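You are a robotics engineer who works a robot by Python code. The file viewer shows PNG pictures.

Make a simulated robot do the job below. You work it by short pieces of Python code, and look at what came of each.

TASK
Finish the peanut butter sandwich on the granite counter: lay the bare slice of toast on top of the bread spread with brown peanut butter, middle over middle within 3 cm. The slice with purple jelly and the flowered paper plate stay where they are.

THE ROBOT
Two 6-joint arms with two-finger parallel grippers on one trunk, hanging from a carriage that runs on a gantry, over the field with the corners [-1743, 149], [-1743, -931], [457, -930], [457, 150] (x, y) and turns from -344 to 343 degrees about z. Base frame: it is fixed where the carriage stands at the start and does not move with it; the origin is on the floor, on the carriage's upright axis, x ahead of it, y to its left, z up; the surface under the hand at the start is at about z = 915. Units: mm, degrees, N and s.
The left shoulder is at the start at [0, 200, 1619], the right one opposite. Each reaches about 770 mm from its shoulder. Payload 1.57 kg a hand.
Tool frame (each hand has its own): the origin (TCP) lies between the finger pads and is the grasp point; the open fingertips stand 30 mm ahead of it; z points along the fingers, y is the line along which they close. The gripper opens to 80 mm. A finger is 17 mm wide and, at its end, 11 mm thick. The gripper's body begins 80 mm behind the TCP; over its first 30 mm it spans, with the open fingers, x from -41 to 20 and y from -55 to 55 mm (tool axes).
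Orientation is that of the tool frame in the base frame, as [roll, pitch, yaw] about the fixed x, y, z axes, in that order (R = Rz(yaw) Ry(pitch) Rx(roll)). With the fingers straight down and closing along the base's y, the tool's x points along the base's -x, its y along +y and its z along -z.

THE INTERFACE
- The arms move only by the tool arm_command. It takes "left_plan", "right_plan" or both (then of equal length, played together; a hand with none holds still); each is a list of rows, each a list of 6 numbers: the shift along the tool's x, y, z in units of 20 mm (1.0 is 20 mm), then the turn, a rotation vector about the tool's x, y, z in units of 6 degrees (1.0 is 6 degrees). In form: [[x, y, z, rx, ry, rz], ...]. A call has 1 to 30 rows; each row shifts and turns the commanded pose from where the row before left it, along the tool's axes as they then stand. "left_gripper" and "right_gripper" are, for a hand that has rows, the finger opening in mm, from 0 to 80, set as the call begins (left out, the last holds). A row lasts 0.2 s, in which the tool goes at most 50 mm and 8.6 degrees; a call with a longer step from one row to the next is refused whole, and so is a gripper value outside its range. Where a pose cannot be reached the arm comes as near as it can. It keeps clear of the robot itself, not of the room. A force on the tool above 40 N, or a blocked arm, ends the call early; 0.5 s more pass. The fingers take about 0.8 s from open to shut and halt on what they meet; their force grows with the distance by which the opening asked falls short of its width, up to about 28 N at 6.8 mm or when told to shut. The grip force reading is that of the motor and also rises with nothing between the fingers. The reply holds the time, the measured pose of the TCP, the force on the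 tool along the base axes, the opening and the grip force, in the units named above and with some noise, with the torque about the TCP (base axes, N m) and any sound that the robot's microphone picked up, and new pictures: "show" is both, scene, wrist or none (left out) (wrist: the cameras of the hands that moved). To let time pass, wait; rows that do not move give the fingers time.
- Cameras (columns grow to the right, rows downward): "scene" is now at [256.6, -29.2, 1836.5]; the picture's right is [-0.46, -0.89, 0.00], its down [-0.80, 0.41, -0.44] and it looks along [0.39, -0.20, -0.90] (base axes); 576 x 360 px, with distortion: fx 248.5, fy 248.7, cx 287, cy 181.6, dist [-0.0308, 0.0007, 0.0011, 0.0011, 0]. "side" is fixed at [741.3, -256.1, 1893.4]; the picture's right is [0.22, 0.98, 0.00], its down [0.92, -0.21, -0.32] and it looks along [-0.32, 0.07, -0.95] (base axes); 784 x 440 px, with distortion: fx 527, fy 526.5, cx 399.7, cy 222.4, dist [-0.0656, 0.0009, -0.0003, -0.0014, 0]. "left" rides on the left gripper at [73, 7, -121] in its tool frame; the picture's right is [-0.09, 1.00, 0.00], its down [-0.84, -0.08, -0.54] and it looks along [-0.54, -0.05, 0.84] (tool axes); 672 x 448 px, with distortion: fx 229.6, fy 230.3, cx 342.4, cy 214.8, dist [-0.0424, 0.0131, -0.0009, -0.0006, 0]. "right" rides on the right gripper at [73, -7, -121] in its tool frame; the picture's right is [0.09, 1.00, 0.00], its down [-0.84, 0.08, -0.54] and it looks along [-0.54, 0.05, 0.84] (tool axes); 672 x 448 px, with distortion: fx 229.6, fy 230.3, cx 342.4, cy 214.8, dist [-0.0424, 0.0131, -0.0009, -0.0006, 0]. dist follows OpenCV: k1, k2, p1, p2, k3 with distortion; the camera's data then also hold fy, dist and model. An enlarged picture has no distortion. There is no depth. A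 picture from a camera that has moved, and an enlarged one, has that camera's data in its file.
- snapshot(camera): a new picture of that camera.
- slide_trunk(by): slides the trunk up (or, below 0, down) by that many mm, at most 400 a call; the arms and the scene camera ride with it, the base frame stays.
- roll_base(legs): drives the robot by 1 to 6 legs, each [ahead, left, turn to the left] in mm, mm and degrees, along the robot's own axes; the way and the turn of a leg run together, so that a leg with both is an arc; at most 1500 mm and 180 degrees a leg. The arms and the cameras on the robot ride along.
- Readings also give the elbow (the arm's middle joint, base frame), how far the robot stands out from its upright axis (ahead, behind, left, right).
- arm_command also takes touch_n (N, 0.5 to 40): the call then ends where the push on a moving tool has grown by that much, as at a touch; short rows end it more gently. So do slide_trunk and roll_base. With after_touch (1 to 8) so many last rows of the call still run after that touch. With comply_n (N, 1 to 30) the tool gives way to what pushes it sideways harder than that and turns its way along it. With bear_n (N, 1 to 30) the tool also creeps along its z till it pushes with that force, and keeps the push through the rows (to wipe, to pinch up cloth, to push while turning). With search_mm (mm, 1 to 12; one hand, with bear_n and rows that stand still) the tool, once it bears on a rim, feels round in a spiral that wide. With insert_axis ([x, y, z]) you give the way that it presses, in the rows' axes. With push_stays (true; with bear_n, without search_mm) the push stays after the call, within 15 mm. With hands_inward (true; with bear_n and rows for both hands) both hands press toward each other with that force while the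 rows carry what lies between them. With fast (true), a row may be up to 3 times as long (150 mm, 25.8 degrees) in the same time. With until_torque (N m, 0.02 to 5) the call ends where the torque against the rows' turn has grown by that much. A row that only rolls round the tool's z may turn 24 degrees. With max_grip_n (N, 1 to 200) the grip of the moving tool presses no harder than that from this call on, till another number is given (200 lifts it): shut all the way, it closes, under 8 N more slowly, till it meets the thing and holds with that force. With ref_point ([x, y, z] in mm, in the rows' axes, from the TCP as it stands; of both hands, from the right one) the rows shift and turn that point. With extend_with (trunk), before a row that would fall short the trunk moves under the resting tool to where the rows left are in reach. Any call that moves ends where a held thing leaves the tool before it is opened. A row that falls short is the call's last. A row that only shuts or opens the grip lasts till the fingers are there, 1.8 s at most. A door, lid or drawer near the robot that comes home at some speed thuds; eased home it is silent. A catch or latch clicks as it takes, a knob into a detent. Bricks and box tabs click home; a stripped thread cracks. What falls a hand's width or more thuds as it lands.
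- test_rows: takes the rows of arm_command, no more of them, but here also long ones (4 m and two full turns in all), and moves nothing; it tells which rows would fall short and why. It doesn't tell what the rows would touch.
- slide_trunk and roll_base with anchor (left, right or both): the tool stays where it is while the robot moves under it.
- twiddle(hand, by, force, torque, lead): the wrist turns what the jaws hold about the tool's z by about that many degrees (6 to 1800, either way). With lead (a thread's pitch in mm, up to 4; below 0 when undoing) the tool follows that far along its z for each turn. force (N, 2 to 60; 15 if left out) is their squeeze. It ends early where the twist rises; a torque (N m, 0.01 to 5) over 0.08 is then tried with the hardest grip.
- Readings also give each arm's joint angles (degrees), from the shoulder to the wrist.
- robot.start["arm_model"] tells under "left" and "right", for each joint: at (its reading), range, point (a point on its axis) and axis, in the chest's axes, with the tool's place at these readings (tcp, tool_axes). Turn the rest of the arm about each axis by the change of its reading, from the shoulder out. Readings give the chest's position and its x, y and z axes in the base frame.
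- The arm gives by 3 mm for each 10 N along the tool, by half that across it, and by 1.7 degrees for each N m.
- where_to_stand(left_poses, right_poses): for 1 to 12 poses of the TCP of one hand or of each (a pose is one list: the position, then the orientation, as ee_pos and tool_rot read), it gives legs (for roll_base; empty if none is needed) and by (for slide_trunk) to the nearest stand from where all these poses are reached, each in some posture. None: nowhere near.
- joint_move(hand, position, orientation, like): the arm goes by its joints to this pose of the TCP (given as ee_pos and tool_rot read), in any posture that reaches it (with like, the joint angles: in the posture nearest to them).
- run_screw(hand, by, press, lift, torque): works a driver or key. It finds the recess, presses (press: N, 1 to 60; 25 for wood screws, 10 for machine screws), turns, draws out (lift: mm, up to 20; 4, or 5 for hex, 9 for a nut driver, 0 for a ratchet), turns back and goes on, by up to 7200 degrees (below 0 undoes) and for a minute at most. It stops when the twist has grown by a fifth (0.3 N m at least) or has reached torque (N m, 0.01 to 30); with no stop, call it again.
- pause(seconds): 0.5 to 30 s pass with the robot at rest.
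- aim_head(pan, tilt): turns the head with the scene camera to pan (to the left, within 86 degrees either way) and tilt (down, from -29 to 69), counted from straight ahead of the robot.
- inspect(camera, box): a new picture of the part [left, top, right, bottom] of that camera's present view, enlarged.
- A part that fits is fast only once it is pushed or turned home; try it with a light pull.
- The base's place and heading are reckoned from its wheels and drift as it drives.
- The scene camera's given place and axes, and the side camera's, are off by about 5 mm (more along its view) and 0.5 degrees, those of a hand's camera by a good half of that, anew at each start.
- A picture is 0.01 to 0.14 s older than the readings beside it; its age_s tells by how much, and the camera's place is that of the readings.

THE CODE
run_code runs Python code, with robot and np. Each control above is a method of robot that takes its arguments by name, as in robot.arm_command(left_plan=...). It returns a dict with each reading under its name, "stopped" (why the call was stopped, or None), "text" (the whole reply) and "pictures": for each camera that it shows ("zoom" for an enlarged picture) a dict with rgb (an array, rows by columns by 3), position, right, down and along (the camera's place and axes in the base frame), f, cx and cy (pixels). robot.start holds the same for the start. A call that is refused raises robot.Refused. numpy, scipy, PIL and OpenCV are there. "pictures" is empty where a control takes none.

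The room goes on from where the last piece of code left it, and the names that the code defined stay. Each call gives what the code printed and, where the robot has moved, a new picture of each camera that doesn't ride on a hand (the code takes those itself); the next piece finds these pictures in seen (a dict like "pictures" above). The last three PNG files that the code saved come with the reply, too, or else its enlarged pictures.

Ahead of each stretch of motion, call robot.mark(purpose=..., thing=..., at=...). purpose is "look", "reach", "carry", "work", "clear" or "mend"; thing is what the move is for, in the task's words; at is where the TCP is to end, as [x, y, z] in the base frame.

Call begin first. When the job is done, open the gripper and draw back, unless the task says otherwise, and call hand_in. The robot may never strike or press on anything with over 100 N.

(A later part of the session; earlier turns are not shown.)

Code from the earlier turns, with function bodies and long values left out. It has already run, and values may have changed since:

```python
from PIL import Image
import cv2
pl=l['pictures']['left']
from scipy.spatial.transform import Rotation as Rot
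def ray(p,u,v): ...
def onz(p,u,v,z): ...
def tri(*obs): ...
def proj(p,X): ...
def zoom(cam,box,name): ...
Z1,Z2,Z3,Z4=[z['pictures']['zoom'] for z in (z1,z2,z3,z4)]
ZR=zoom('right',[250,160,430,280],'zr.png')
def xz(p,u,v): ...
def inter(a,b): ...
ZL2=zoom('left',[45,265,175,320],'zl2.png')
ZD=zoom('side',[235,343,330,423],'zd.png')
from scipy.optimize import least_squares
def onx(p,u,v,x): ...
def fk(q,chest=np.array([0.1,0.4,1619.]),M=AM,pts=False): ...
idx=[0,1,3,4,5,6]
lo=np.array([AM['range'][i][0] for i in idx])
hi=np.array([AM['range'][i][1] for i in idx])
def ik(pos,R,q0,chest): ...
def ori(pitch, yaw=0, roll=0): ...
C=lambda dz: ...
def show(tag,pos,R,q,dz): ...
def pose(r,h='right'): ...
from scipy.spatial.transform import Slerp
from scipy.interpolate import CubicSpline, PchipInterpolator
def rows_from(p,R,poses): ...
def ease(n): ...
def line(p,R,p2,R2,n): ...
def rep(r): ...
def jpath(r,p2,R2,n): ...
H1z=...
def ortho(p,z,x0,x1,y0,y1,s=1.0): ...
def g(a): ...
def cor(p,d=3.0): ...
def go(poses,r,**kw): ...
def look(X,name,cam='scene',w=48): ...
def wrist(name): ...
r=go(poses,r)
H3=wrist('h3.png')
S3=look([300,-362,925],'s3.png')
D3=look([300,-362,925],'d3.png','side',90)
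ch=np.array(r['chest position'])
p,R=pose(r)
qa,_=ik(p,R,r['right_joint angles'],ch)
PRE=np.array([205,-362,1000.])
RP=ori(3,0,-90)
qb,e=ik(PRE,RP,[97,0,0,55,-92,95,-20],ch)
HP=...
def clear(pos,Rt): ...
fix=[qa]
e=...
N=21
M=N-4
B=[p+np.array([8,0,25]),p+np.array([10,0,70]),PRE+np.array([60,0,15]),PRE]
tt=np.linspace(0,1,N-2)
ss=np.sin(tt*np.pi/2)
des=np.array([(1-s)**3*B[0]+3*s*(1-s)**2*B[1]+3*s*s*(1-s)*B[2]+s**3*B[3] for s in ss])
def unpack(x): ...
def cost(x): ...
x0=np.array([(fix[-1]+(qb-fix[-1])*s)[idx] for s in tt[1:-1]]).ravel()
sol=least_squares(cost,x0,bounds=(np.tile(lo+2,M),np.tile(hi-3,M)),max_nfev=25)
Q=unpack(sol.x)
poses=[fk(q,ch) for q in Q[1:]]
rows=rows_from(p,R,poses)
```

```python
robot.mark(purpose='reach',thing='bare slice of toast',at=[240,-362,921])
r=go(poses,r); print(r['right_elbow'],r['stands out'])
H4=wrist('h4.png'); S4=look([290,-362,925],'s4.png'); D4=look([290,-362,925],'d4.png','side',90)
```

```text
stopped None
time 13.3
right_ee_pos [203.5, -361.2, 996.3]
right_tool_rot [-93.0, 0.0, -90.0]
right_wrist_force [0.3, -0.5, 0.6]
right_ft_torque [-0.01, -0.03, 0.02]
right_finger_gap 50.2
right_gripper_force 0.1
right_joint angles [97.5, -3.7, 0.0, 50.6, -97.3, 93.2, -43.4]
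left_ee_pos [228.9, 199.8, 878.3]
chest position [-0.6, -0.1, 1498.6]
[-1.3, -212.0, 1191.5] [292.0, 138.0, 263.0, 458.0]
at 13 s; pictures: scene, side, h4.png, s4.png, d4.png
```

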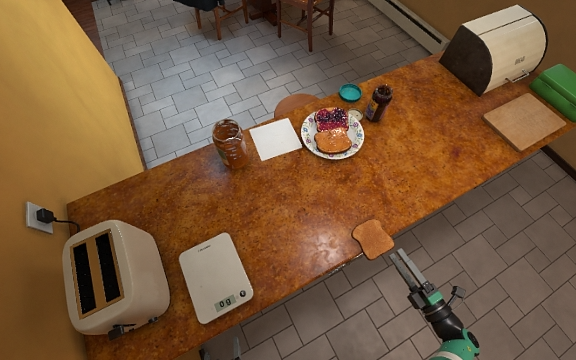

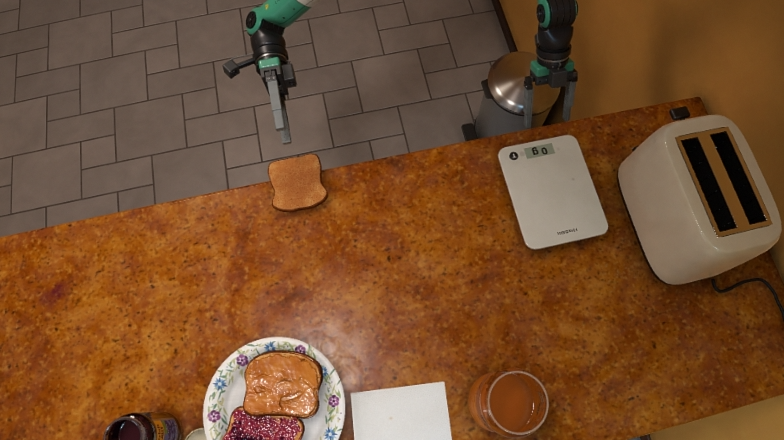

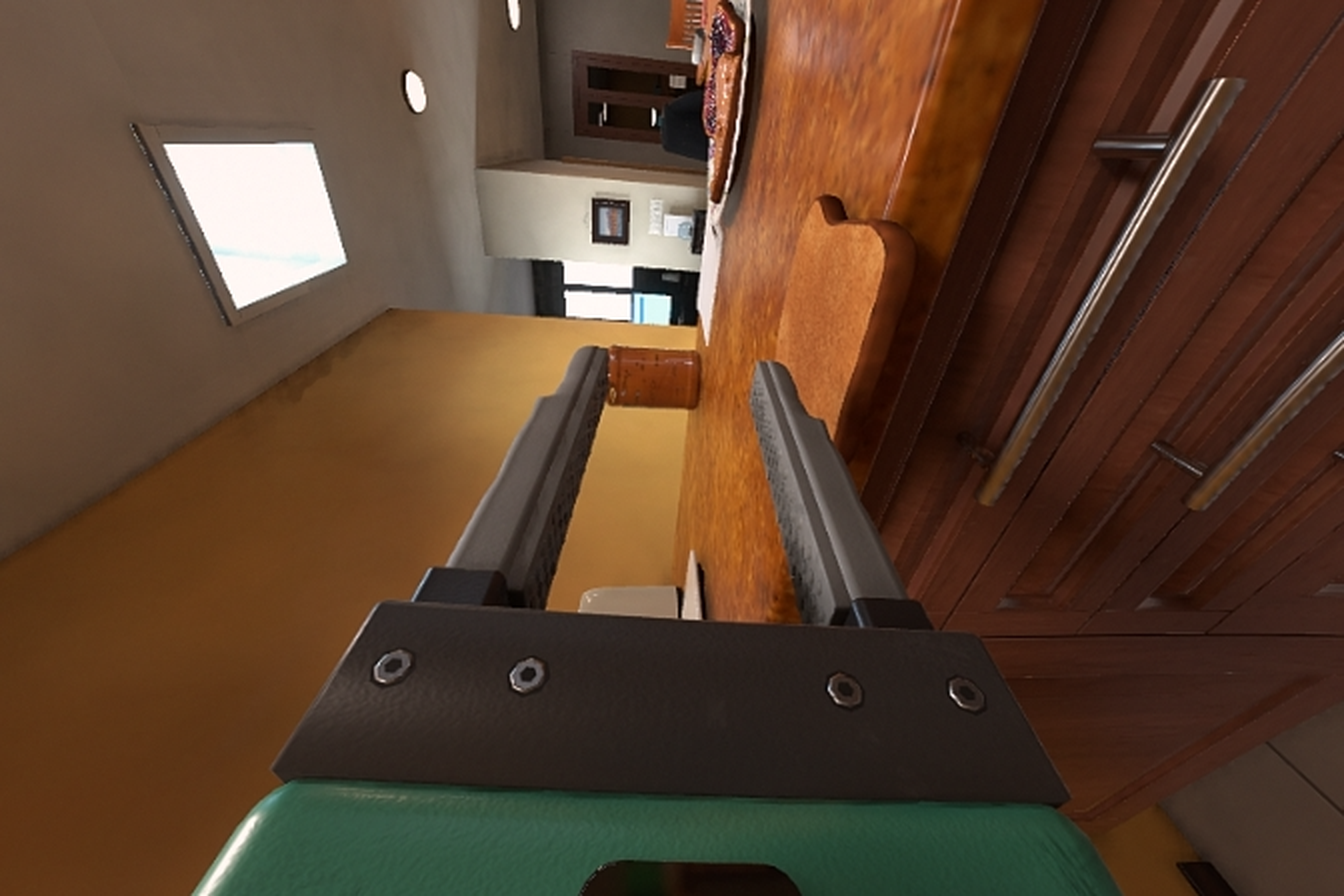

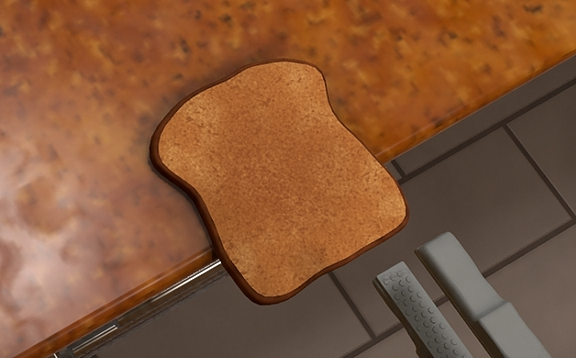

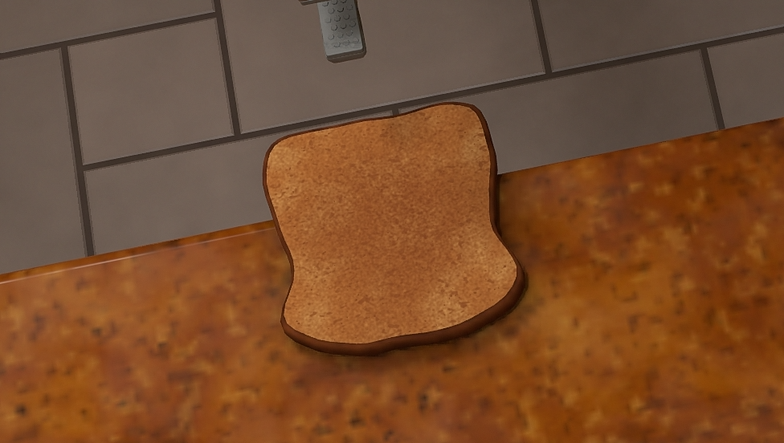

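```python
p,R=pose(r)
tip=p+R@np.array([0,25,30]); print('lower tip',tip,'seen by side',onz(D4,346,52,tip[2]))
tipu=p+R@np.array([0,25,30]); print('seen by scene',onz(S4,389,269,tip[2]))
def sidec(pp,d=(6,2.5,0)):
    q=dict(pp); q['position']=np.array(pp['position'])+np.array(d); return q
for n,a,b in [('purple L',(607,292),(571,251)),('purple near',(487,105),(455,118)),('purple R near',(278,146),(113,72)),('blue R',(197,234),(20,121)),('purple R',(172,351),(42,187)),('blue L',(595,414),(531,298)),('groove',(414,290),(348,236))]:
    print(n,tri((sidec(Z2),*a),(cor(H1z),*b)))
outl=[(198,175),(215,115),(260,78),(340,55),(420,52),(500,65),(560,95),(588,150),(592,200),(580,260),(578,330),(555,385),(515,399),(450,390),(380,385),(300,390),(230,388),(192,365),(187,325),(200,270),(196,210)]
obs=np.array([(150,118),(175,108),(230,108),(300,118),(380,140),(450,168),(510,197),(536,220),(500,253),(460,264),(300,252),(235,254),(195,240),(178,215),(178,175),(165,148)],float)
def plane_pts(x,pp=None,pts=None):
    o=[]
    for u,v in (pts or outl):
        a,d=ray(pp or sidec(ZD),u,v); n=np.array([-x[1],-x[2],1]); c=np.array([680,-448,x[0]])
        o.append(a+d*((c-a)@n)/(d@n))
    return np.array(o)
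def dens(P):
    P=np.vstack([P,P[:1]]); return CubicSpline(np.arange(len(P)),P,bc_type='periodic')(np.linspace(0,len(P)-1,1500))
def f(x):
    uv=proj(cor(H1z),dens(plane_pts(x))+np.array([0,x[3],0])); return np.linalg.norm(obs[:,None]-uv[None],axis=2).min(1)
s=least_squares(f,[940,0,0,0],x_scale=[1,.01,.01,1],diff_step=None); print(np.round(s.x*[1,100,100,1],2),s.fun)
PB=s.x; OP=dens(plane_pts(PB))
m=cv2.moments(OP[:,:2].astype(np.float32)); print('PB centroid',m['m10']/m['m00'],m['m01']/m['m00'],cv2.minAreaRect(OP[:,:2].astype(np.float32)))
print(plane_pts(PB))
ims=[]
for pp in (cor(H1z),ZL2):
    im=pp['rgb'].copy(); cv2.polylines(im,[proj(pp,OP).astype(np.int32)],True,(0,255,0),1); ims.append(im)
Image.fromarray(np.vstack(ims)).save('chk.png')
```

```text
lower tip [ 232.2 -361.2  969.8] seen by side [ 222.4 -366.2  969.8]
seen by scene [ 230.4 -360.3  969.8]
purple L (array([ 722.1, -365. ,  928.8]), [0.8, 0.8])
purple near (array([ 621.9, -406.9,  932.4]), [1.3, 1.3])
purple R near (array([ 618.5, -512.8,  929.2]), [0.8, 0.8])
blue R (array([ 651.8, -556.5,  930.6]), [0.8, 0.8])
purple R (array([ 703.3, -573.5,  929.8]), [1.8, 1.8])
blue L (array([ 775.2, -380.9,  929.9]), [0.4, 0.4])
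groove (array([ 701.4, -453.4,  940.2]), [1.7, 1.7])
[940.    0.8   1.7  -0.1] [10.1  5.1  4.2  1.5  3.3  9.7  7.8  8.3  3.6 19.4  1.  14.  10.9  2.7  8.5 10. ]
PB centroid 675.5567732190605 -447.8940317130808 ((673.884521484375, -447.51446533203125), (129.24635314941406, 106.04558563232422), 75.67970275878906)
[[ 646.3 -506.9  938.7]
 [ 628.7 -499.1  938.7]
 [ 620.3 -483.2  938.9]
 [ 618.8 -456.4  939.4]
 [ 623.7 -430.5  939.9]
 [ 633.6 -405.4  940.4]
 [ 647.4 -387.7  940.8]
 [ 666.6 -381.7  941.1]
 [ 682.2 -383.1  941.2]
 [ 699.6 -390.   941.2]
 [ 720.4 -394.2  941.3]
 [ 735.  -404.1  941.2]
 [ 736.4 -417.2  941. ]
 [ 729.2 -436.9  940.6]
 [ 722.8 -458.4  940.2]
 [ 718.7 -483.4  939.7]
 [ 713.3 -505.1  939.3]
 [ 703.7 -516.1  939.1]
 [ 691.4 -516.2  939. ]
 [ 675.7 -510.   938.9]
 [ 657.  -508.9  938.8]]
at 13 s; pictures: chk.png
```

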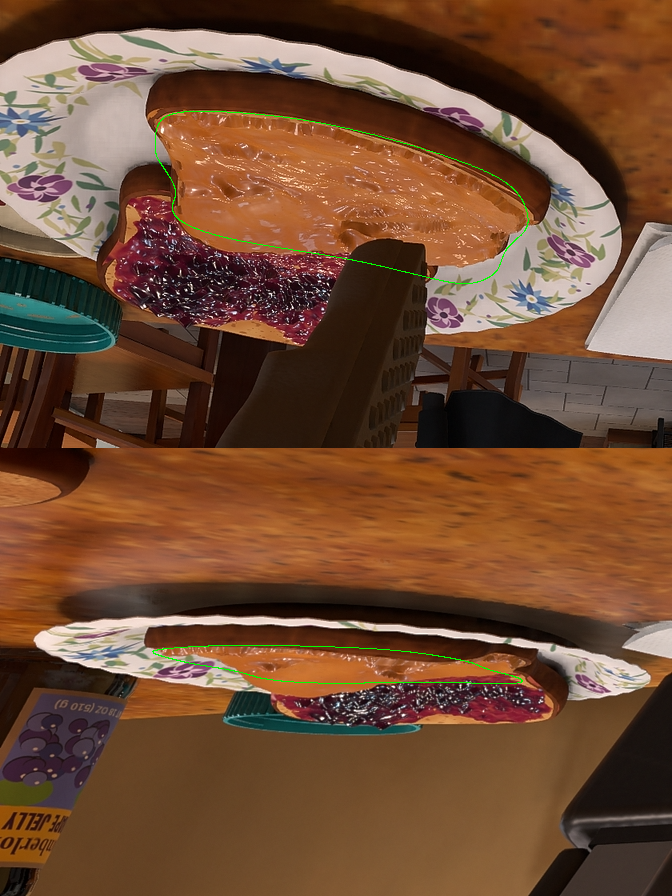

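```python
for dz in (-300,-320):
  for yw in (-8,-12):
    print(dz,yw); q=[86,-18,0,96,-89,86,-11]
    for pos,pt,y in (([200,-362,950],1,0),([330,-380,1000],10,-3),([450,-400,1010],16,-5),([560,-425,1005],20,yw),([620,-436,986],20,yw),([620,-436,995],32,yw),([585,-430,995],32,yw),([520,-420,1020],28,yw)):
        q=show('',pos,ori(pt,y,-90),q,dz)
q=show('anchor',p,R,r['right_joint angles'],-310)
# what lies in front of and under the left hand
print('door handle',onx(pl,1080/2,25/2,272),onx(pl,1225/2,160/2,272),'drawer handle',onx(pl,100/2,128/2,272))
```

```text
-300 -8
 [ 200 -362  950] q [ 99. -18. 100. -92.  99.  -9.] err 0.0 elbow [  10. -137. 1021.] wrist [ -25. -362.  954.]
 [ 330 -380 1000] q [  57.  -13.  117. -111.   59.   23.] err 0.0 elbow [ -19. -169. 1016.] wrist [ 109. -368. 1039.]
 [ 450 -400 1010] q [  38.    6.  104. -136.   49.   47.] err 0.0 elbow [  51. -239. 1021.] wrist [ 235. -381. 1072.]
 [ 560 -425 1005] q [  29.   26.   76. -147.   39.   56.] err 0.0 elbow [ 144. -280. 1063.] wrist [ 351. -396. 1082.]
 [ 620 -436  986] q [  27.   42.   42. -131.   24.   36.] err 0.0 elbow [ 204. -302. 1118.] wrist [ 411. -407. 1063.]
 [ 620 -436  995] q [  26.   47.   47. -155.   39.   61.] err 0.0 elbow [ 218. -306. 1135.] wrist [ 431. -409. 1114.]
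 [ 585 -430  995] q [  27.   37.   65. -158.   48.   64.] err 0.0 elbow [ 186. -295. 1097.] wrist [ 396. -403. 1114.]
 [ 520 -420 1020] q [  31.   23.   93. -156.   58.   66.] err 0.0 elbow [ 129. -276. 1054.] wrist [ 323. -392. 1126.]
-300 -12
 [ 200 -362  950] q [ 99. -18. 100. -92.  99.  -9.] err 0.0 elbow [  10. -137. 1021.] wrist [ -25. -362.  954.]
 [ 330 -380 1000] q [  57.  -13.  117. -111.   59.   23.] err 0.0 elbow [ -19. -169. 1016.] wrist [ 109. -368. 1039.]
 [ 450 -400 1010] q [  38.    6.  104. -136.   49.   47.] err 0.0 elbow [  51. -239. 1021.] wrist [ 235. -381. 1072.]
 [ 560 -425 1005] q [  27.   26.   78. -156.   37.   65.] err 0.0 elbow [ 143. -273. 1060.] wrist [ 353. -381. 1082.]
 [ 620 -436  986] q [  25.   41.   45. -143.   21.   50.] err 0.0 elbow [ 203. -294. 1112.] wrist [ 413. -392. 1063.]
 [ 620 -436  995] q [  24.   45.   49. -163.   38.   70.] err 0.0 elbow [ 218. -298. 1130.] wrist [ 433. -396. 1114.]
 [ 585 -430  995] q [  26.   36.   67. -164.   47.   72.] err 0.2 elbow [ 185. -288. 1094.] wrist [ 398. -391. 1114.]
 [ 520 -420 1020] q [  29.   22.   94. -162.   57.   72.] err 0.0 elbow [ 128. -270. 1052.] wrist [ 326. -379. 1126.]
-320 -8
 [ 200 -362  950] q [ 99. -19. 106. -92.  99.  -4.] err 0.0 elbow [  11. -132. 1002.] wrist [ -25. -362.  954.]
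 [ 330 -380 1000] q [  57.  -12.  121. -113.   61.   28.] err 0.0 elbow [ -17. -172.  996.] wrist [ 109. -368. 1039.]
 [ 450 -400 1010] q [  38.    7.  108. -139.   52.   52.] err 0.0 elbow [  55. -242. 1002.] wrist [ 235. -381. 1072.]
 [ 560 -425 1005] q [  29.   27.   80. -150.   43.   59.] err 0.0 elbow [ 146. -281. 1044.] wrist [ 351. -396. 1082.]
 [ 620 -436  986] q [  27.   41.   50. -140.   28.   46.] err 0.0 elbow [ 200. -300. 1093.] wrist [ 411. -407. 1063.]
 [ 620 -436  995] q [  26.   46.   52. -158.   44.   64.] err 0.0 elbow [ 218. -305. 1114.] wrist [ 431. -409. 1114.]
 [ 585 -430  995] q [  27.   37.   69. -159.   52.   66.] err 0.0 elbow [ 187. -296. 1079.] wrist [ 396. -403. 1114.]
 [ 520 -420 1020] q [  31.   24.   95. -157.   62.   68.] err 0.0 elbow [ 134. -279. 1037.] wrist [ 323. -392. 1126.]
-320 -12
 [ 200 -362  950] q [ 99. -19. 106. -92.  99.  -4.] err 0.0 elbow [  11. -132. 1002.] wrist [ -25. -362.  954.]
 [ 330 -380 1000] q [  57.  -12.  121. -113.   61.   28.] err 0.0 elbow [ -17. -172.  996.] wrist [ 109. -368. 1039.]
 [ 450 -400 1010] q [  38.    7.  108. -139.   52.   52.] err 0.0 elbow [  55. -242. 1002.] wrist [ 235. -381. 1072.]
 [ 560 -425 1005] q [  27.   26.   82. -158.   41.   67.] err 0.0 elbow [ 145. -274. 1042.] wrist [ 353. -381. 1082.]
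 [ 620 -436  986] q [  25.   40.   52. -151.   26.   58.] err 0.0 elbow [ 199. -292. 1088.] wrist [ 413. -392. 1063.]
 [ 620 -436  995] q [  25.   45.   54. -164.   43.   71.] err 0.7 elbow [ 217. -298. 1110.] wrist [ 433. -397. 1114.]
 [ 585 -430  995] q [  26.   37.   71. -164.   51.   72.] err 2.0 elbow [ 187. -290. 1076.] wrist [ 398. -393. 1114.]
 [ 520 -420 1020] q [  29.   24.   97. -163.   61.   73.] err 0.0 elbow [ 133. -273. 1035.] wrist [ 326. -379. 1126.]
anchor [ 204. -361.  996.] q [ 98. -20. 117. -92.  98.   6.] err 0.0 elbow [  10. -126. 1013.] wrist [ -21. -361. 1008.]
door handle [272.  494.3 681.9] [272.  495.5 844.8] drawer handle [ 272.  -264.   664.2]
at 13 s; pictures: none, as the robot has not moved
```

```python
r=robot.slide_trunk(by=-185,anchor='right'); print(r['text'])
H5=wrist('h5.png'); H5z=zoom('right',[340,80,520,260],'h5z.png')
```

```text
time: 16.6
left_ee_pos: [228.7, 199.6, 695.3]
left_tool_rot: [-180.0, 28.7, 180.0]
left_wrist_force: [-0.4, -0.3, -0.2]
left_ft_torque: [0.0, 0.02, -0.01]
left_finger_gap: 80.1
left_gripper_force: 0.1
left_joint angles: [0.0, -21.4, 0.0, 87.2, 0.0, -37.1, 0.0]
left_elbow: [-79.5, 196.9, 1018.4]
right_ee_pos: [203.4, -361.2, 996.8]
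right_tool_rot: [-93.0, 0.0, -89.9]
right_wrist_force: [0.3, -0.1, 0.3]
right_ft_torque: [0.03, 0.0, -0.01]
right_finger_gap: 50.2
right_gripper_force: 0.1
right_joint angles: [97.5, -20.4, 0.0, 116.7, -92.3, 97.7, 6.0]
right_elbow: [11.4, -123.9, 1016.9]
trunk travel left (down, up): [-313.0, 323.0]
robot x, y, heading: [2.9, -0.4, -0.1]
stands out: [292.0, 138.0, 263.0, 458.0]
chest position: [0.4, 0.6, 1312.5]
chest axes: [[1.0, 0.0, 0.0], [0.0, 1.0, 0.0], [0.0, 0.0, 1.0]]
head pan, tilt: [-27.2, 63.9]
at 17 s; pictures: scene, side, h5.png, h5z.png
```

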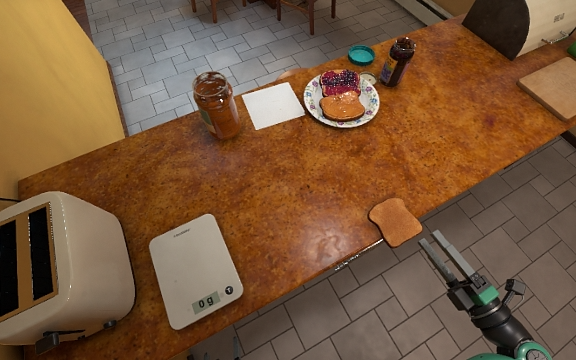

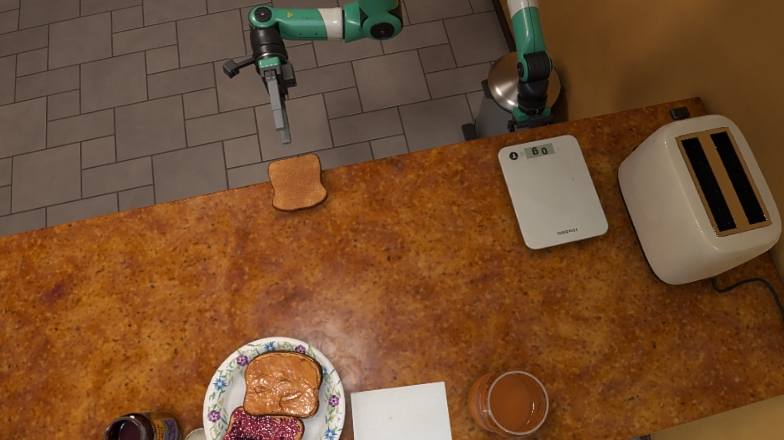

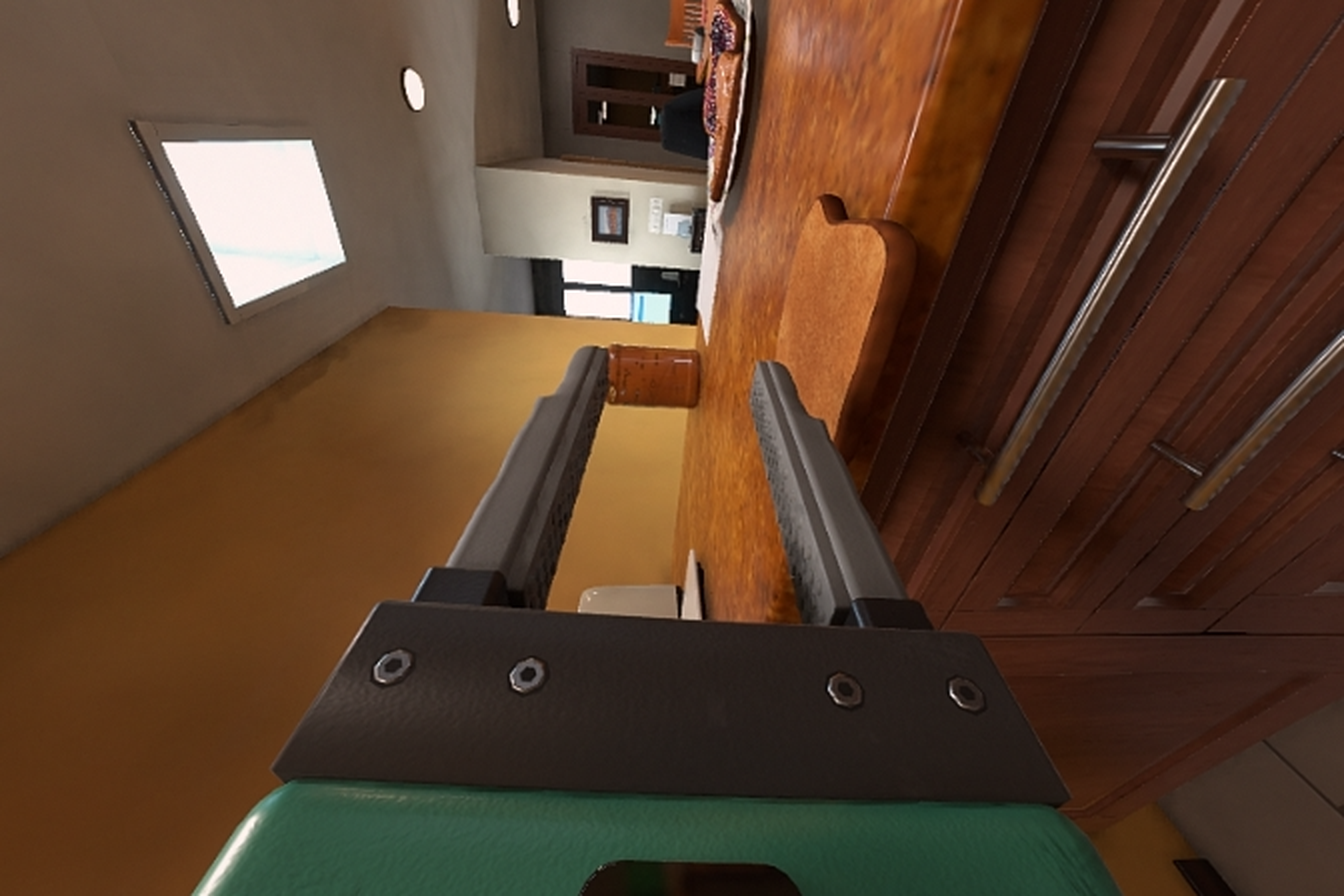

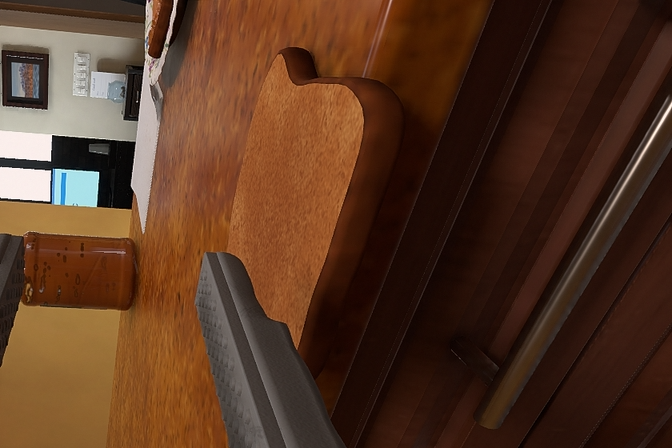

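```python
print(onx(cor(H5z),338,220,246),onx(cor(H5z),368,228,245))
def bez(B,s):
    B=[np.array(b,float) for b in B]
    while len(B)>1: B=[a+(b-a)*s for a,b in zip(B,B[1:])]
    return B[0]
p,R=pose(r); RG=ori(0,2,-90); sl=Slerp([0,1],Rot.from_matrix([R,RG]))
poses=[(bez([p,[196,-363,935],[194,-363,921],[239,-362,921]],s),sl(min(1,s*1.3)).as_matrix()) for s in ease(12)]
for pp,_ in poses: print(pp)
r=go(poses,r)
H6=wrist('h6.png'); H6z=zoom('right',[265,110,415,250],'h6z.png'); S6=look([260,-362,925],'s6.png',w=60)
```

```text
[ 246.  -375.5  927.6] [ 245.  -374.   917.8]
[ 203.  -361.3  993.2]
[ 201.9 -361.6  983.8]
[ 200.5 -361.9  971.2]
[ 199.5 -362.3  957.8]
[ 199.6 -362.5  945.6]
[ 201.6 -362.6  935.7]
[ 206.  -362.7  928.7]
[ 212.8 -362.6  924.4]
[ 221.2 -362.4  922.2]
[ 229.8 -362.2  921.2]
[ 236.4 -362.1  921. ]
[ 239. -362.  921.]
stopped None
time 19.6
right_ee_pos [241.2, -361.5, 923.1]
right_tool_rot [-90.4, 0.0, -88.1]
right_wrist_force [0.2, -0.1, -0.4]
right_ft_torque [-0.02, -0.01, 0.02]
right_finger_gap 50.2
right_gripper_force 0.1
right_joint angles [84.9, -15.7, 0.0, 91.8, -89.5, 86.8, -13.9]
left_ee_pos [229.3, 200.0, 694.3]
chest position [0.4, 0.6, 1312.5]
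at 20 s; pictures: scene, side, h6.png, h6z.png, s6.png
```

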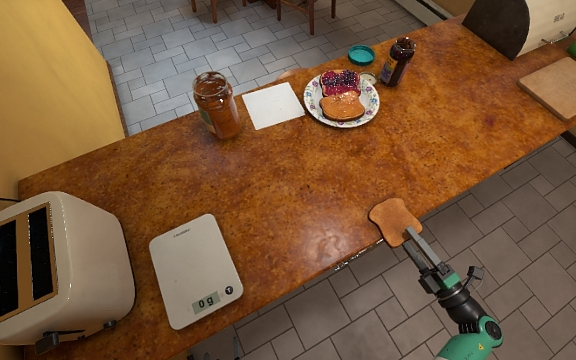

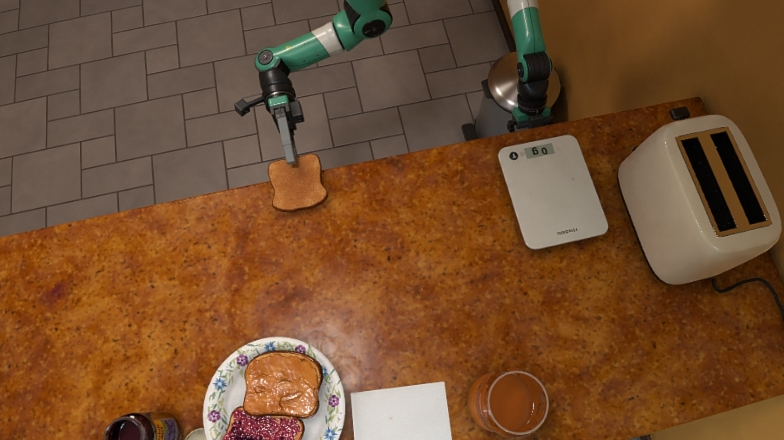

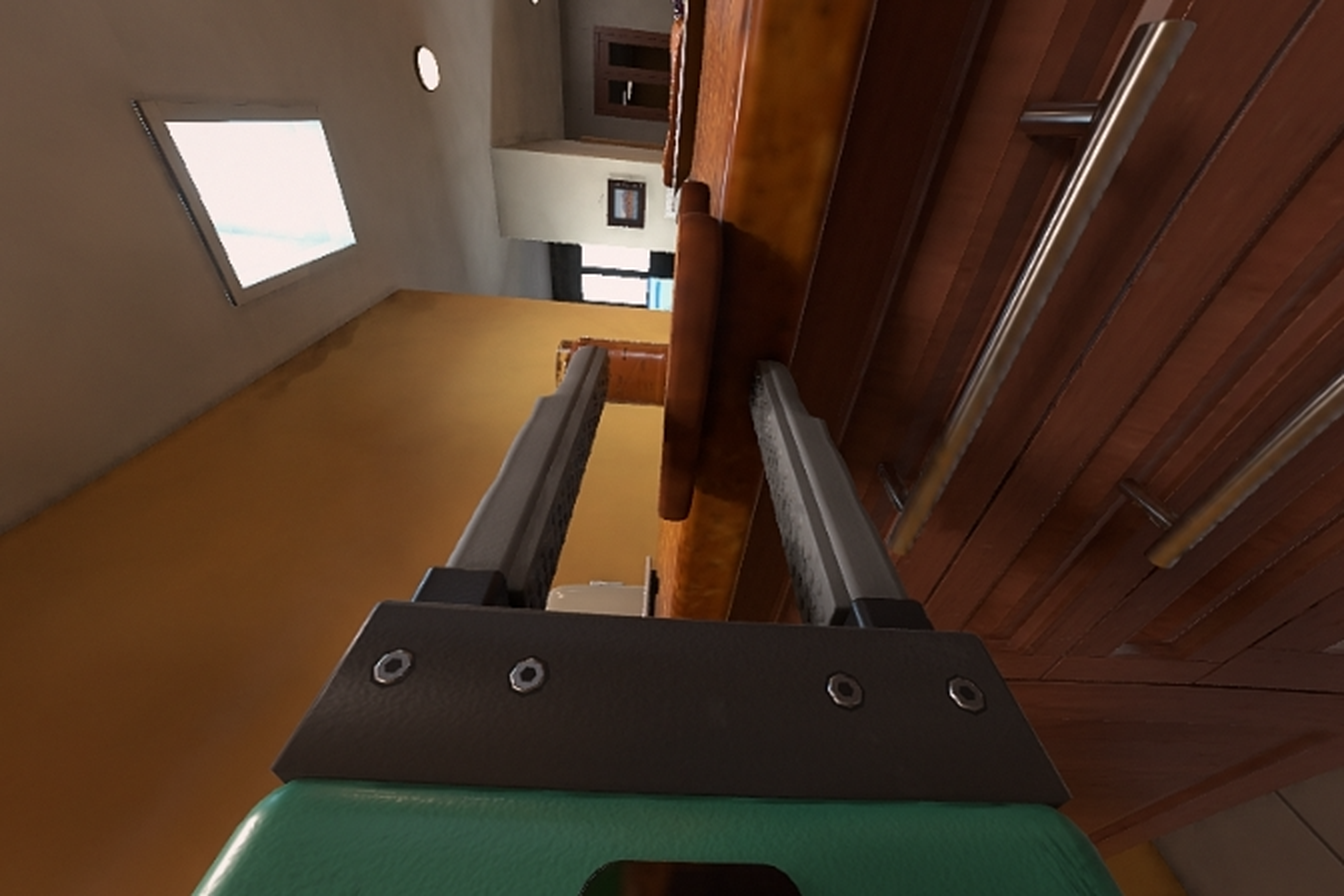

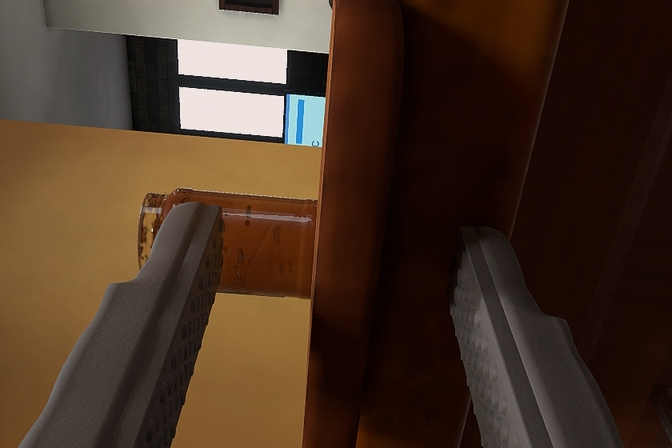

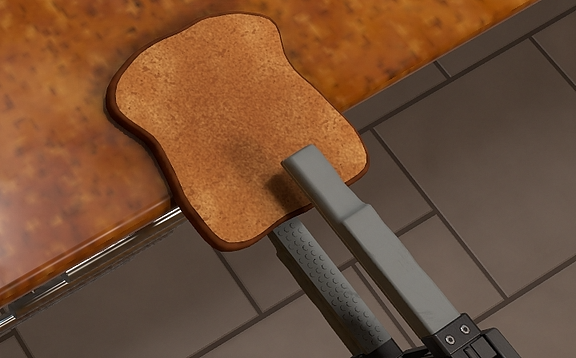

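```python
r=robot.arm_command(right_plan=[[0]*6],right_gripper=0,max_grip_n=10); print(r['text'])
H7z=zoom('right',[265,110,415,250],'h7z.png'); S7=look([280,-362,925],'s7.png',w=60); D7=look([290,-362,925],'d7.png','side',90)
```

```text
time: 23.0
left_ee_pos: [229.3, 200.0, 694.3]
left_tool_rot: [-180.0, 28.7, 180.0]
left_wrist_force: [-0.3, -0.2, -0.7]
left_mean force: [-0.03, -0.06, -0.02]
left_ft_torque: [0.01, 0.0, 0.03]
left_finger_gap: 80.1
left_gripper_force: 0.0
left_joint angles: [0.0, -21.3, 0.0, 86.8, 0.0, -36.9, 0.0]
left_elbow: [-79.5, 196.9, 1018.4]
right_ee_pos: [241.4, -361.7, 923.0]
right_tool_rot: [-90.5, 0.2, -88.1]
right_wrist_force: [-0.3, 0.1, 1.2]
right_mean force: [0.06, -0.12, -0.04]
right_ft_torque: [-0.03, 0.0, -0.02]
right_finger_gap: 8.2
right_gripper_force: 13.9
right_joint angles: [84.9, -15.7, 0.0, 91.7, -89.6, 86.8, -13.8]
right_elbow: [-4.8, -150.9, 1014.5]
right joints allow a turn about the tool's z of: [180.0, -150.0]
trunk travel left (down, up): [-313.0, 323.0]
robot x, y, heading: [2.9, -0.4, -0.1]
stands out: [292.0, 138.0, 263.0, 464.0]
chest position: [0.4, 0.6, 1312.5]
chest axes: [[1.0, 0.0, 0.0], [0.0, 1.0, 0.0], [0.0, 0.0, 1.0]]
head pan, tilt: [-27.2, 63.9]
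at 23 s; pictures: scene, side, h7z.png, s7.png, d7.png
```

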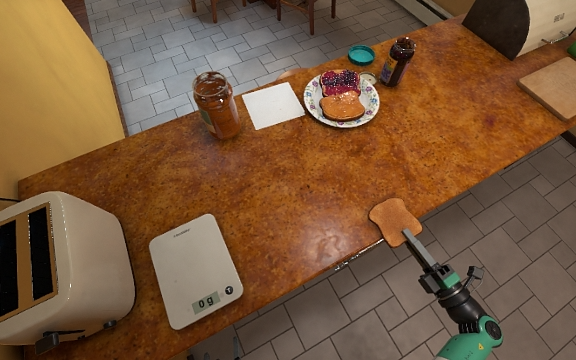

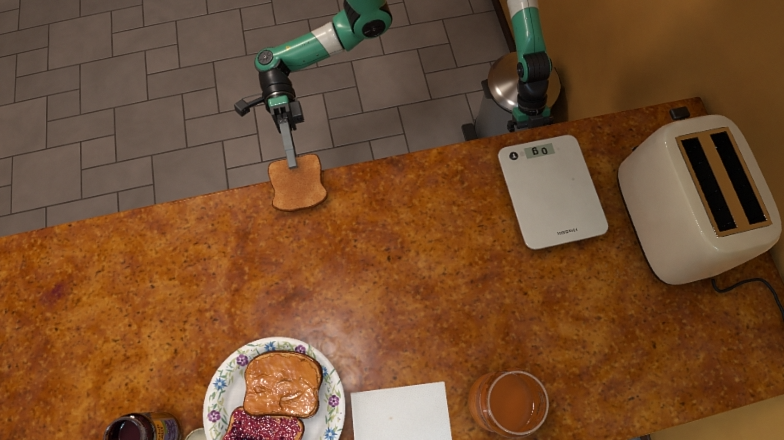

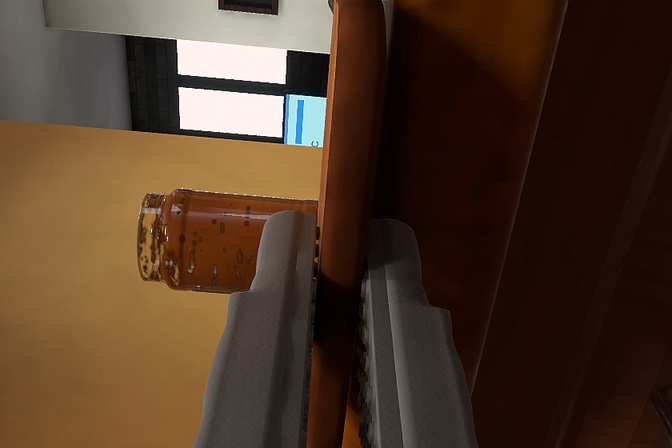

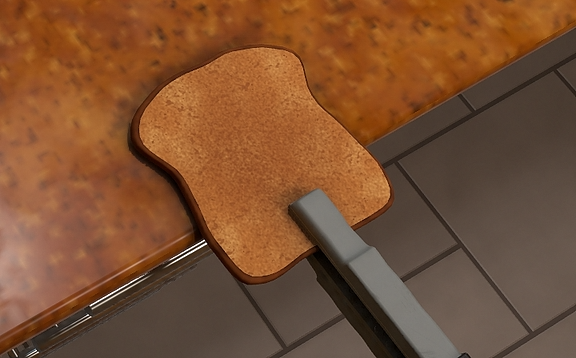

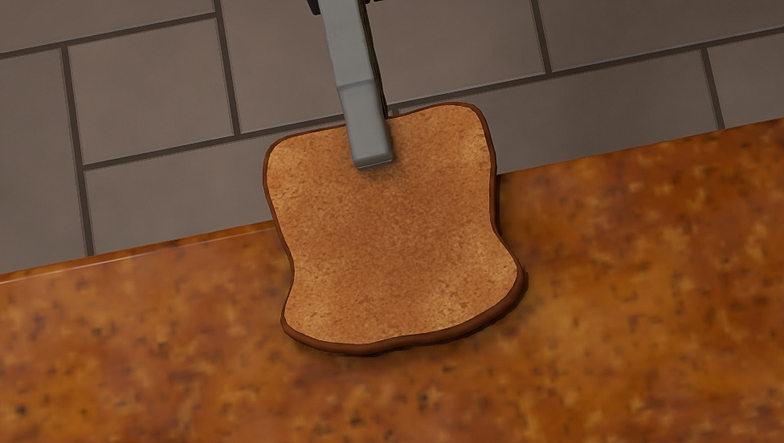

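```python
p,R=pose(r)
# toast outline in the tool frame (from the start picture, shifted by the slide)
tout=[(200,50),(330,57),(450,68),(530,92),(543,130),(520,220),(488,300),(498,355),(440,396),(370,408),(260,400),(190,385),(134,335),(160,270),(140,200),(131,120),(150,68)]
TW=np.array([onz(cor(ZR),u,v,919 if v<100 else 924) for u,v in tout])+np.array([-102,0,0]); TW[:,2]=p[2]
TT=(TW-p)@R; TT[:,1]=0
m=cv2.moments(TT[:,[0,2]].astype(np.float32)); TC=np.array([m['m10']/m['m00'],0,m['m01']/m['m00']]); print('toast centre in tool',TC,TT[:,2].min(),TT[:,2].max())
FT=np.array([TC[0],5.5,TT[:,2].max()-2])
YW=-11; RS=ori(21,YW,-90); hd=np.array([np.cos(np.radians(YW)),np.sin(np.radians(YW)),0])
FW=np.array([676,-448,943.])+50*hd
setp=FW-RS@FT; hov=setp+np.array([-3,0,20]); print(setp)
sl=Slerp([0,1],Rot.from_matrix([R,RS]))
poses=[(bez([p,[240,-362,1040],[500,-415,1040],hov],s),sl(np.clip((s-.08)/.92,0,1)).as_matrix()) for s in ease(20)]
for pp,RR in poses:
    W=pp+HP@RR.T; c=np.hypot(np.maximum(0,275-W[:,0]),np.maximum(0,W[:,2]-915))
    print(pp,'far edge',(pp+RR@FT).round(0),'body clear %.0f'%c[12:].min())
robot.mark(purpose='carry',thing='bare slice of toast',at=[round(float(x)) for x in setp])
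r=go(poses,r)
H8=wrist('h8.png'); S8=look([670,-448,960],'s8.png',w=60); D8=look([660,-448,960],'d8.png','side',100)
```

```text
toast centre in tool [ 2.7  0.  58.6] 1.4425498881201317 118.72992822848374
[ 620.6 -434.4  990. ]
[ 241.4 -361.7  925.5] far edge [ 358. -361.  919.] body clear 103
[ 241.9 -361.8  932.6] far edge [ 359. -361.  926.] body clear 103
[ 243.9 -362.3  943. ] far edge [ 361. -361.  937.] body clear 101
[ 249.  -363.4  955.8] far edge [ 366. -363.  948.] body clear 96
[ 258.3 -365.4  969.6] far edge [ 375. -366.  960.] body clear 88
[ 273.  -368.4  983.3] far edge [ 389. -371.  971.] body clear 77
[ 293.4 -372.6  996. ] far edge [ 409. -377.  980.] body clear 64
[ 319.5 -377.8 1006.9] far edge [ 435. -384.  988.] body clear 55
[ 350.4 -384.  1015.5] far edge [ 465. -392.  993.] body clear 56
[ 384.9 -390.9 1021.6] far edge [ 498. -401.  996.] body clear 64
[ 421.4 -398.1 1025.3] far edge [ 534. -410.  997.] body clear 70
[ 458.1 -405.2 1026.7] far edge [ 570. -419.  995.] body clear 74
[ 493.3 -411.9 1026.3] far edge [ 604. -428.  991.] body clear 76
[ 525.5 -418.  1024.3] far edge [ 635. -436.  986.] body clear 76
[ 553.6 -423.2 1021.5] far edge [ 662. -442.  981.] body clear 75
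[ 576.7 -427.4 1018.3] far edge [ 684. -448.  976.] body clear 74
[ 594.6 -430.6 1015.1] far edge [ 701. -452.  971.] body clear 72
[ 607.4 -432.7 1012.4] far edge [ 713. -455.  967.] body clear 70
[ 615.  -434.  1010.6] far edge [ 720. -457.  964.] body clear 69
[ 617.6 -434.4 1010. ] far edge [ 722. -458.  963.] body clear 69
stopped None
time 27.4
right_ee_pos [614.0, -432.7, 1011.4]
right_tool_rot [-110.4, -0.2, -101.0]
right_wrist_force [-0.2, 0.7, -1.0]
right_ft_torque [-0.02, -0.02, -0.03]
right_finger_gap 7.2
right_gripper_force 11.3
right_joint angles [25.4, 38.2, 0.0, 58.5, -152.8, 30.6, 60.9]
left_ee_pos [229.3, 200.0, 694.3]
chest position [0.4, 0.6, 1312.5]
at 27 s; pictures: scene, side, h8.png, s8.png, d8.png
```

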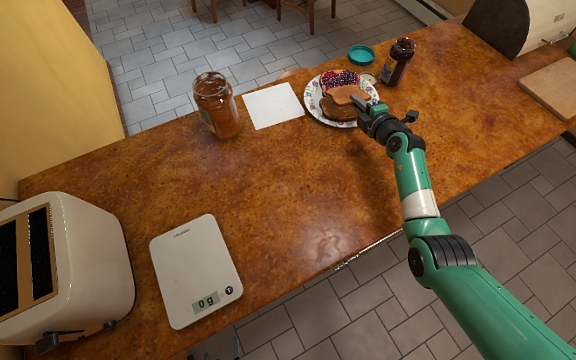

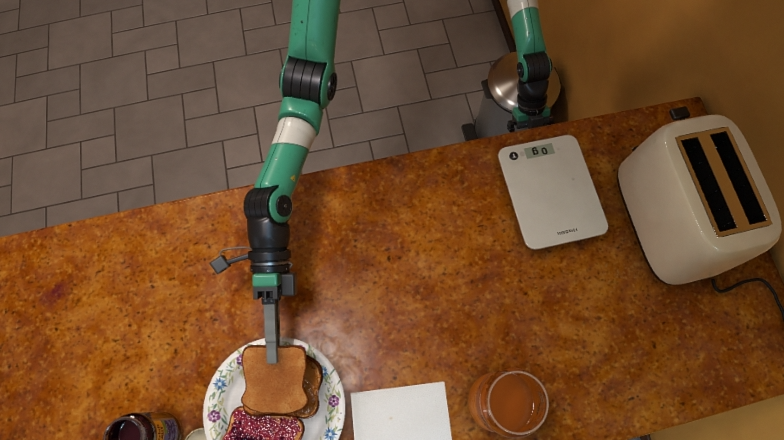

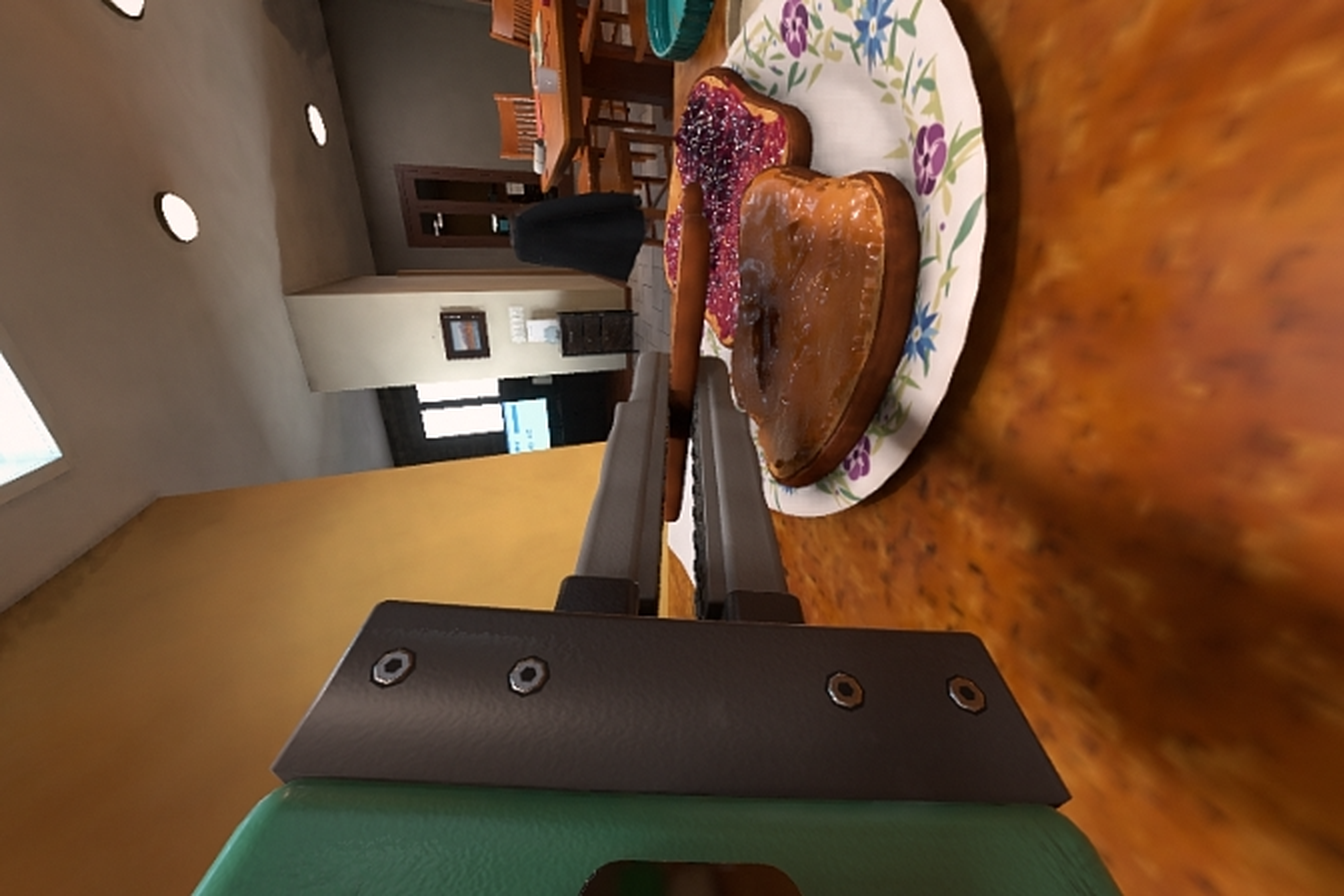

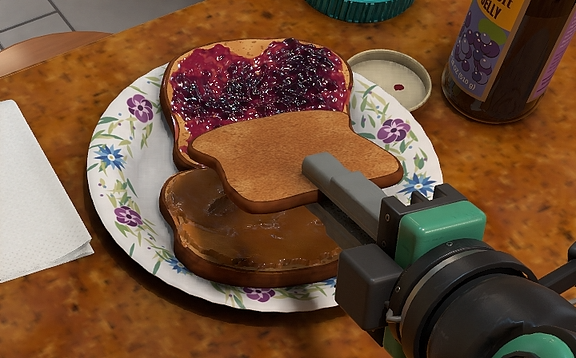

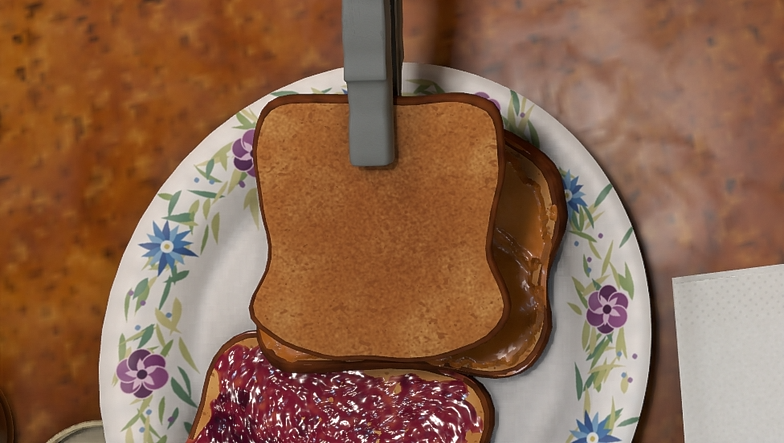

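```python
p,R=pose(r)
def on_tool_plane(pp,u,v,y):
    o,d=ray(pp,u,v); n=R[:,1]; c=p+n*y; return o+d*((c-o)@n)/(d@n)
tipw=p+R@np.array([0,-14,30]); print('upper tip',tipw,'seen',onz(D8,372,165,tipw[2]))
to=[(275,97),(345,93),(460,92),(495,105),(504,150),(493,250),(510,305),(490,342),(430,362),(340,362),(270,338),(249,310),(266,250),(252,160),(258,118)]
TWs=np.array([on_tool_plane(sidec(D8,(8,4,0)),u,v,0) for u,v in to]); print(((TWs-p)@R)[:,[0,2]].T)
for n,a,b in [('purple R near',(278,146),(929,158)),('blue near',(378,95),(920,333)),('purple near',(487,105),(856,458)),('blue R',(197,234),(873,25)),('purple R',(172,351),(794,27)),('groove',(414,290),(757,310))]:
    print(n,tri((sidec(Z2,(8,4,0)),*a),(cor(H8),b[0]/2,b[1]/2)))
OP=dens(np.array([onz(sidec(ZD,(8,4,0)),u,v,940) for u,v in outl]))
im=cv2.resize(H8['rgb'],None,fx=3,fy=3,interpolation=cv2.INTER_CUBIC)
for dz_,c in ((0,(0,255,0)),(5,(0,255,255))):
    cv2.polylines(im,[(proj(cor(H8),OP+[0,0,dz_])*3+1).astype(np.int32)],True,c,1)
Image.fromarray(np.rot90(im[150:850,900:1500],-1)).resize((1400,1200)).save('chk.png')
```

```text
upper tip [ 646.4 -439.  1014.1] seen [ 639.7 -445.6 1014.1]
[[ 46.5  16.3 -33.1 -48.  -51.3 -45.2 -51.8 -42.6 -16.4  22.4  52.2  60.8  52.6  57.3  54.1]
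 [  5.2   4.3   5.4  11.5  31.1  74.6  98.8 114.7 122.6 121.4 109.9  97.5  71.5  32.2  14.1]]
purple R near (array([ 620.3, -510.1,  929.8]), [1.8, 1.8])
blue near (array([ 606.7, -457.4,  933.8]), [1.6, 1.6])
purple near (array([ 623.3, -404.8,  935.3]), [1.6, 1.6])
blue R (array([ 653.9, -554.1,  931.3]), [1.4, 1.4])
purple R (array([ 705.2, -570.7,  931.4]), [2.4, 2.4])
groove (array([ 702.7, -451.7,  940.3]), [1.9, 1.9])
at 27 s; pictures: chk.png
```

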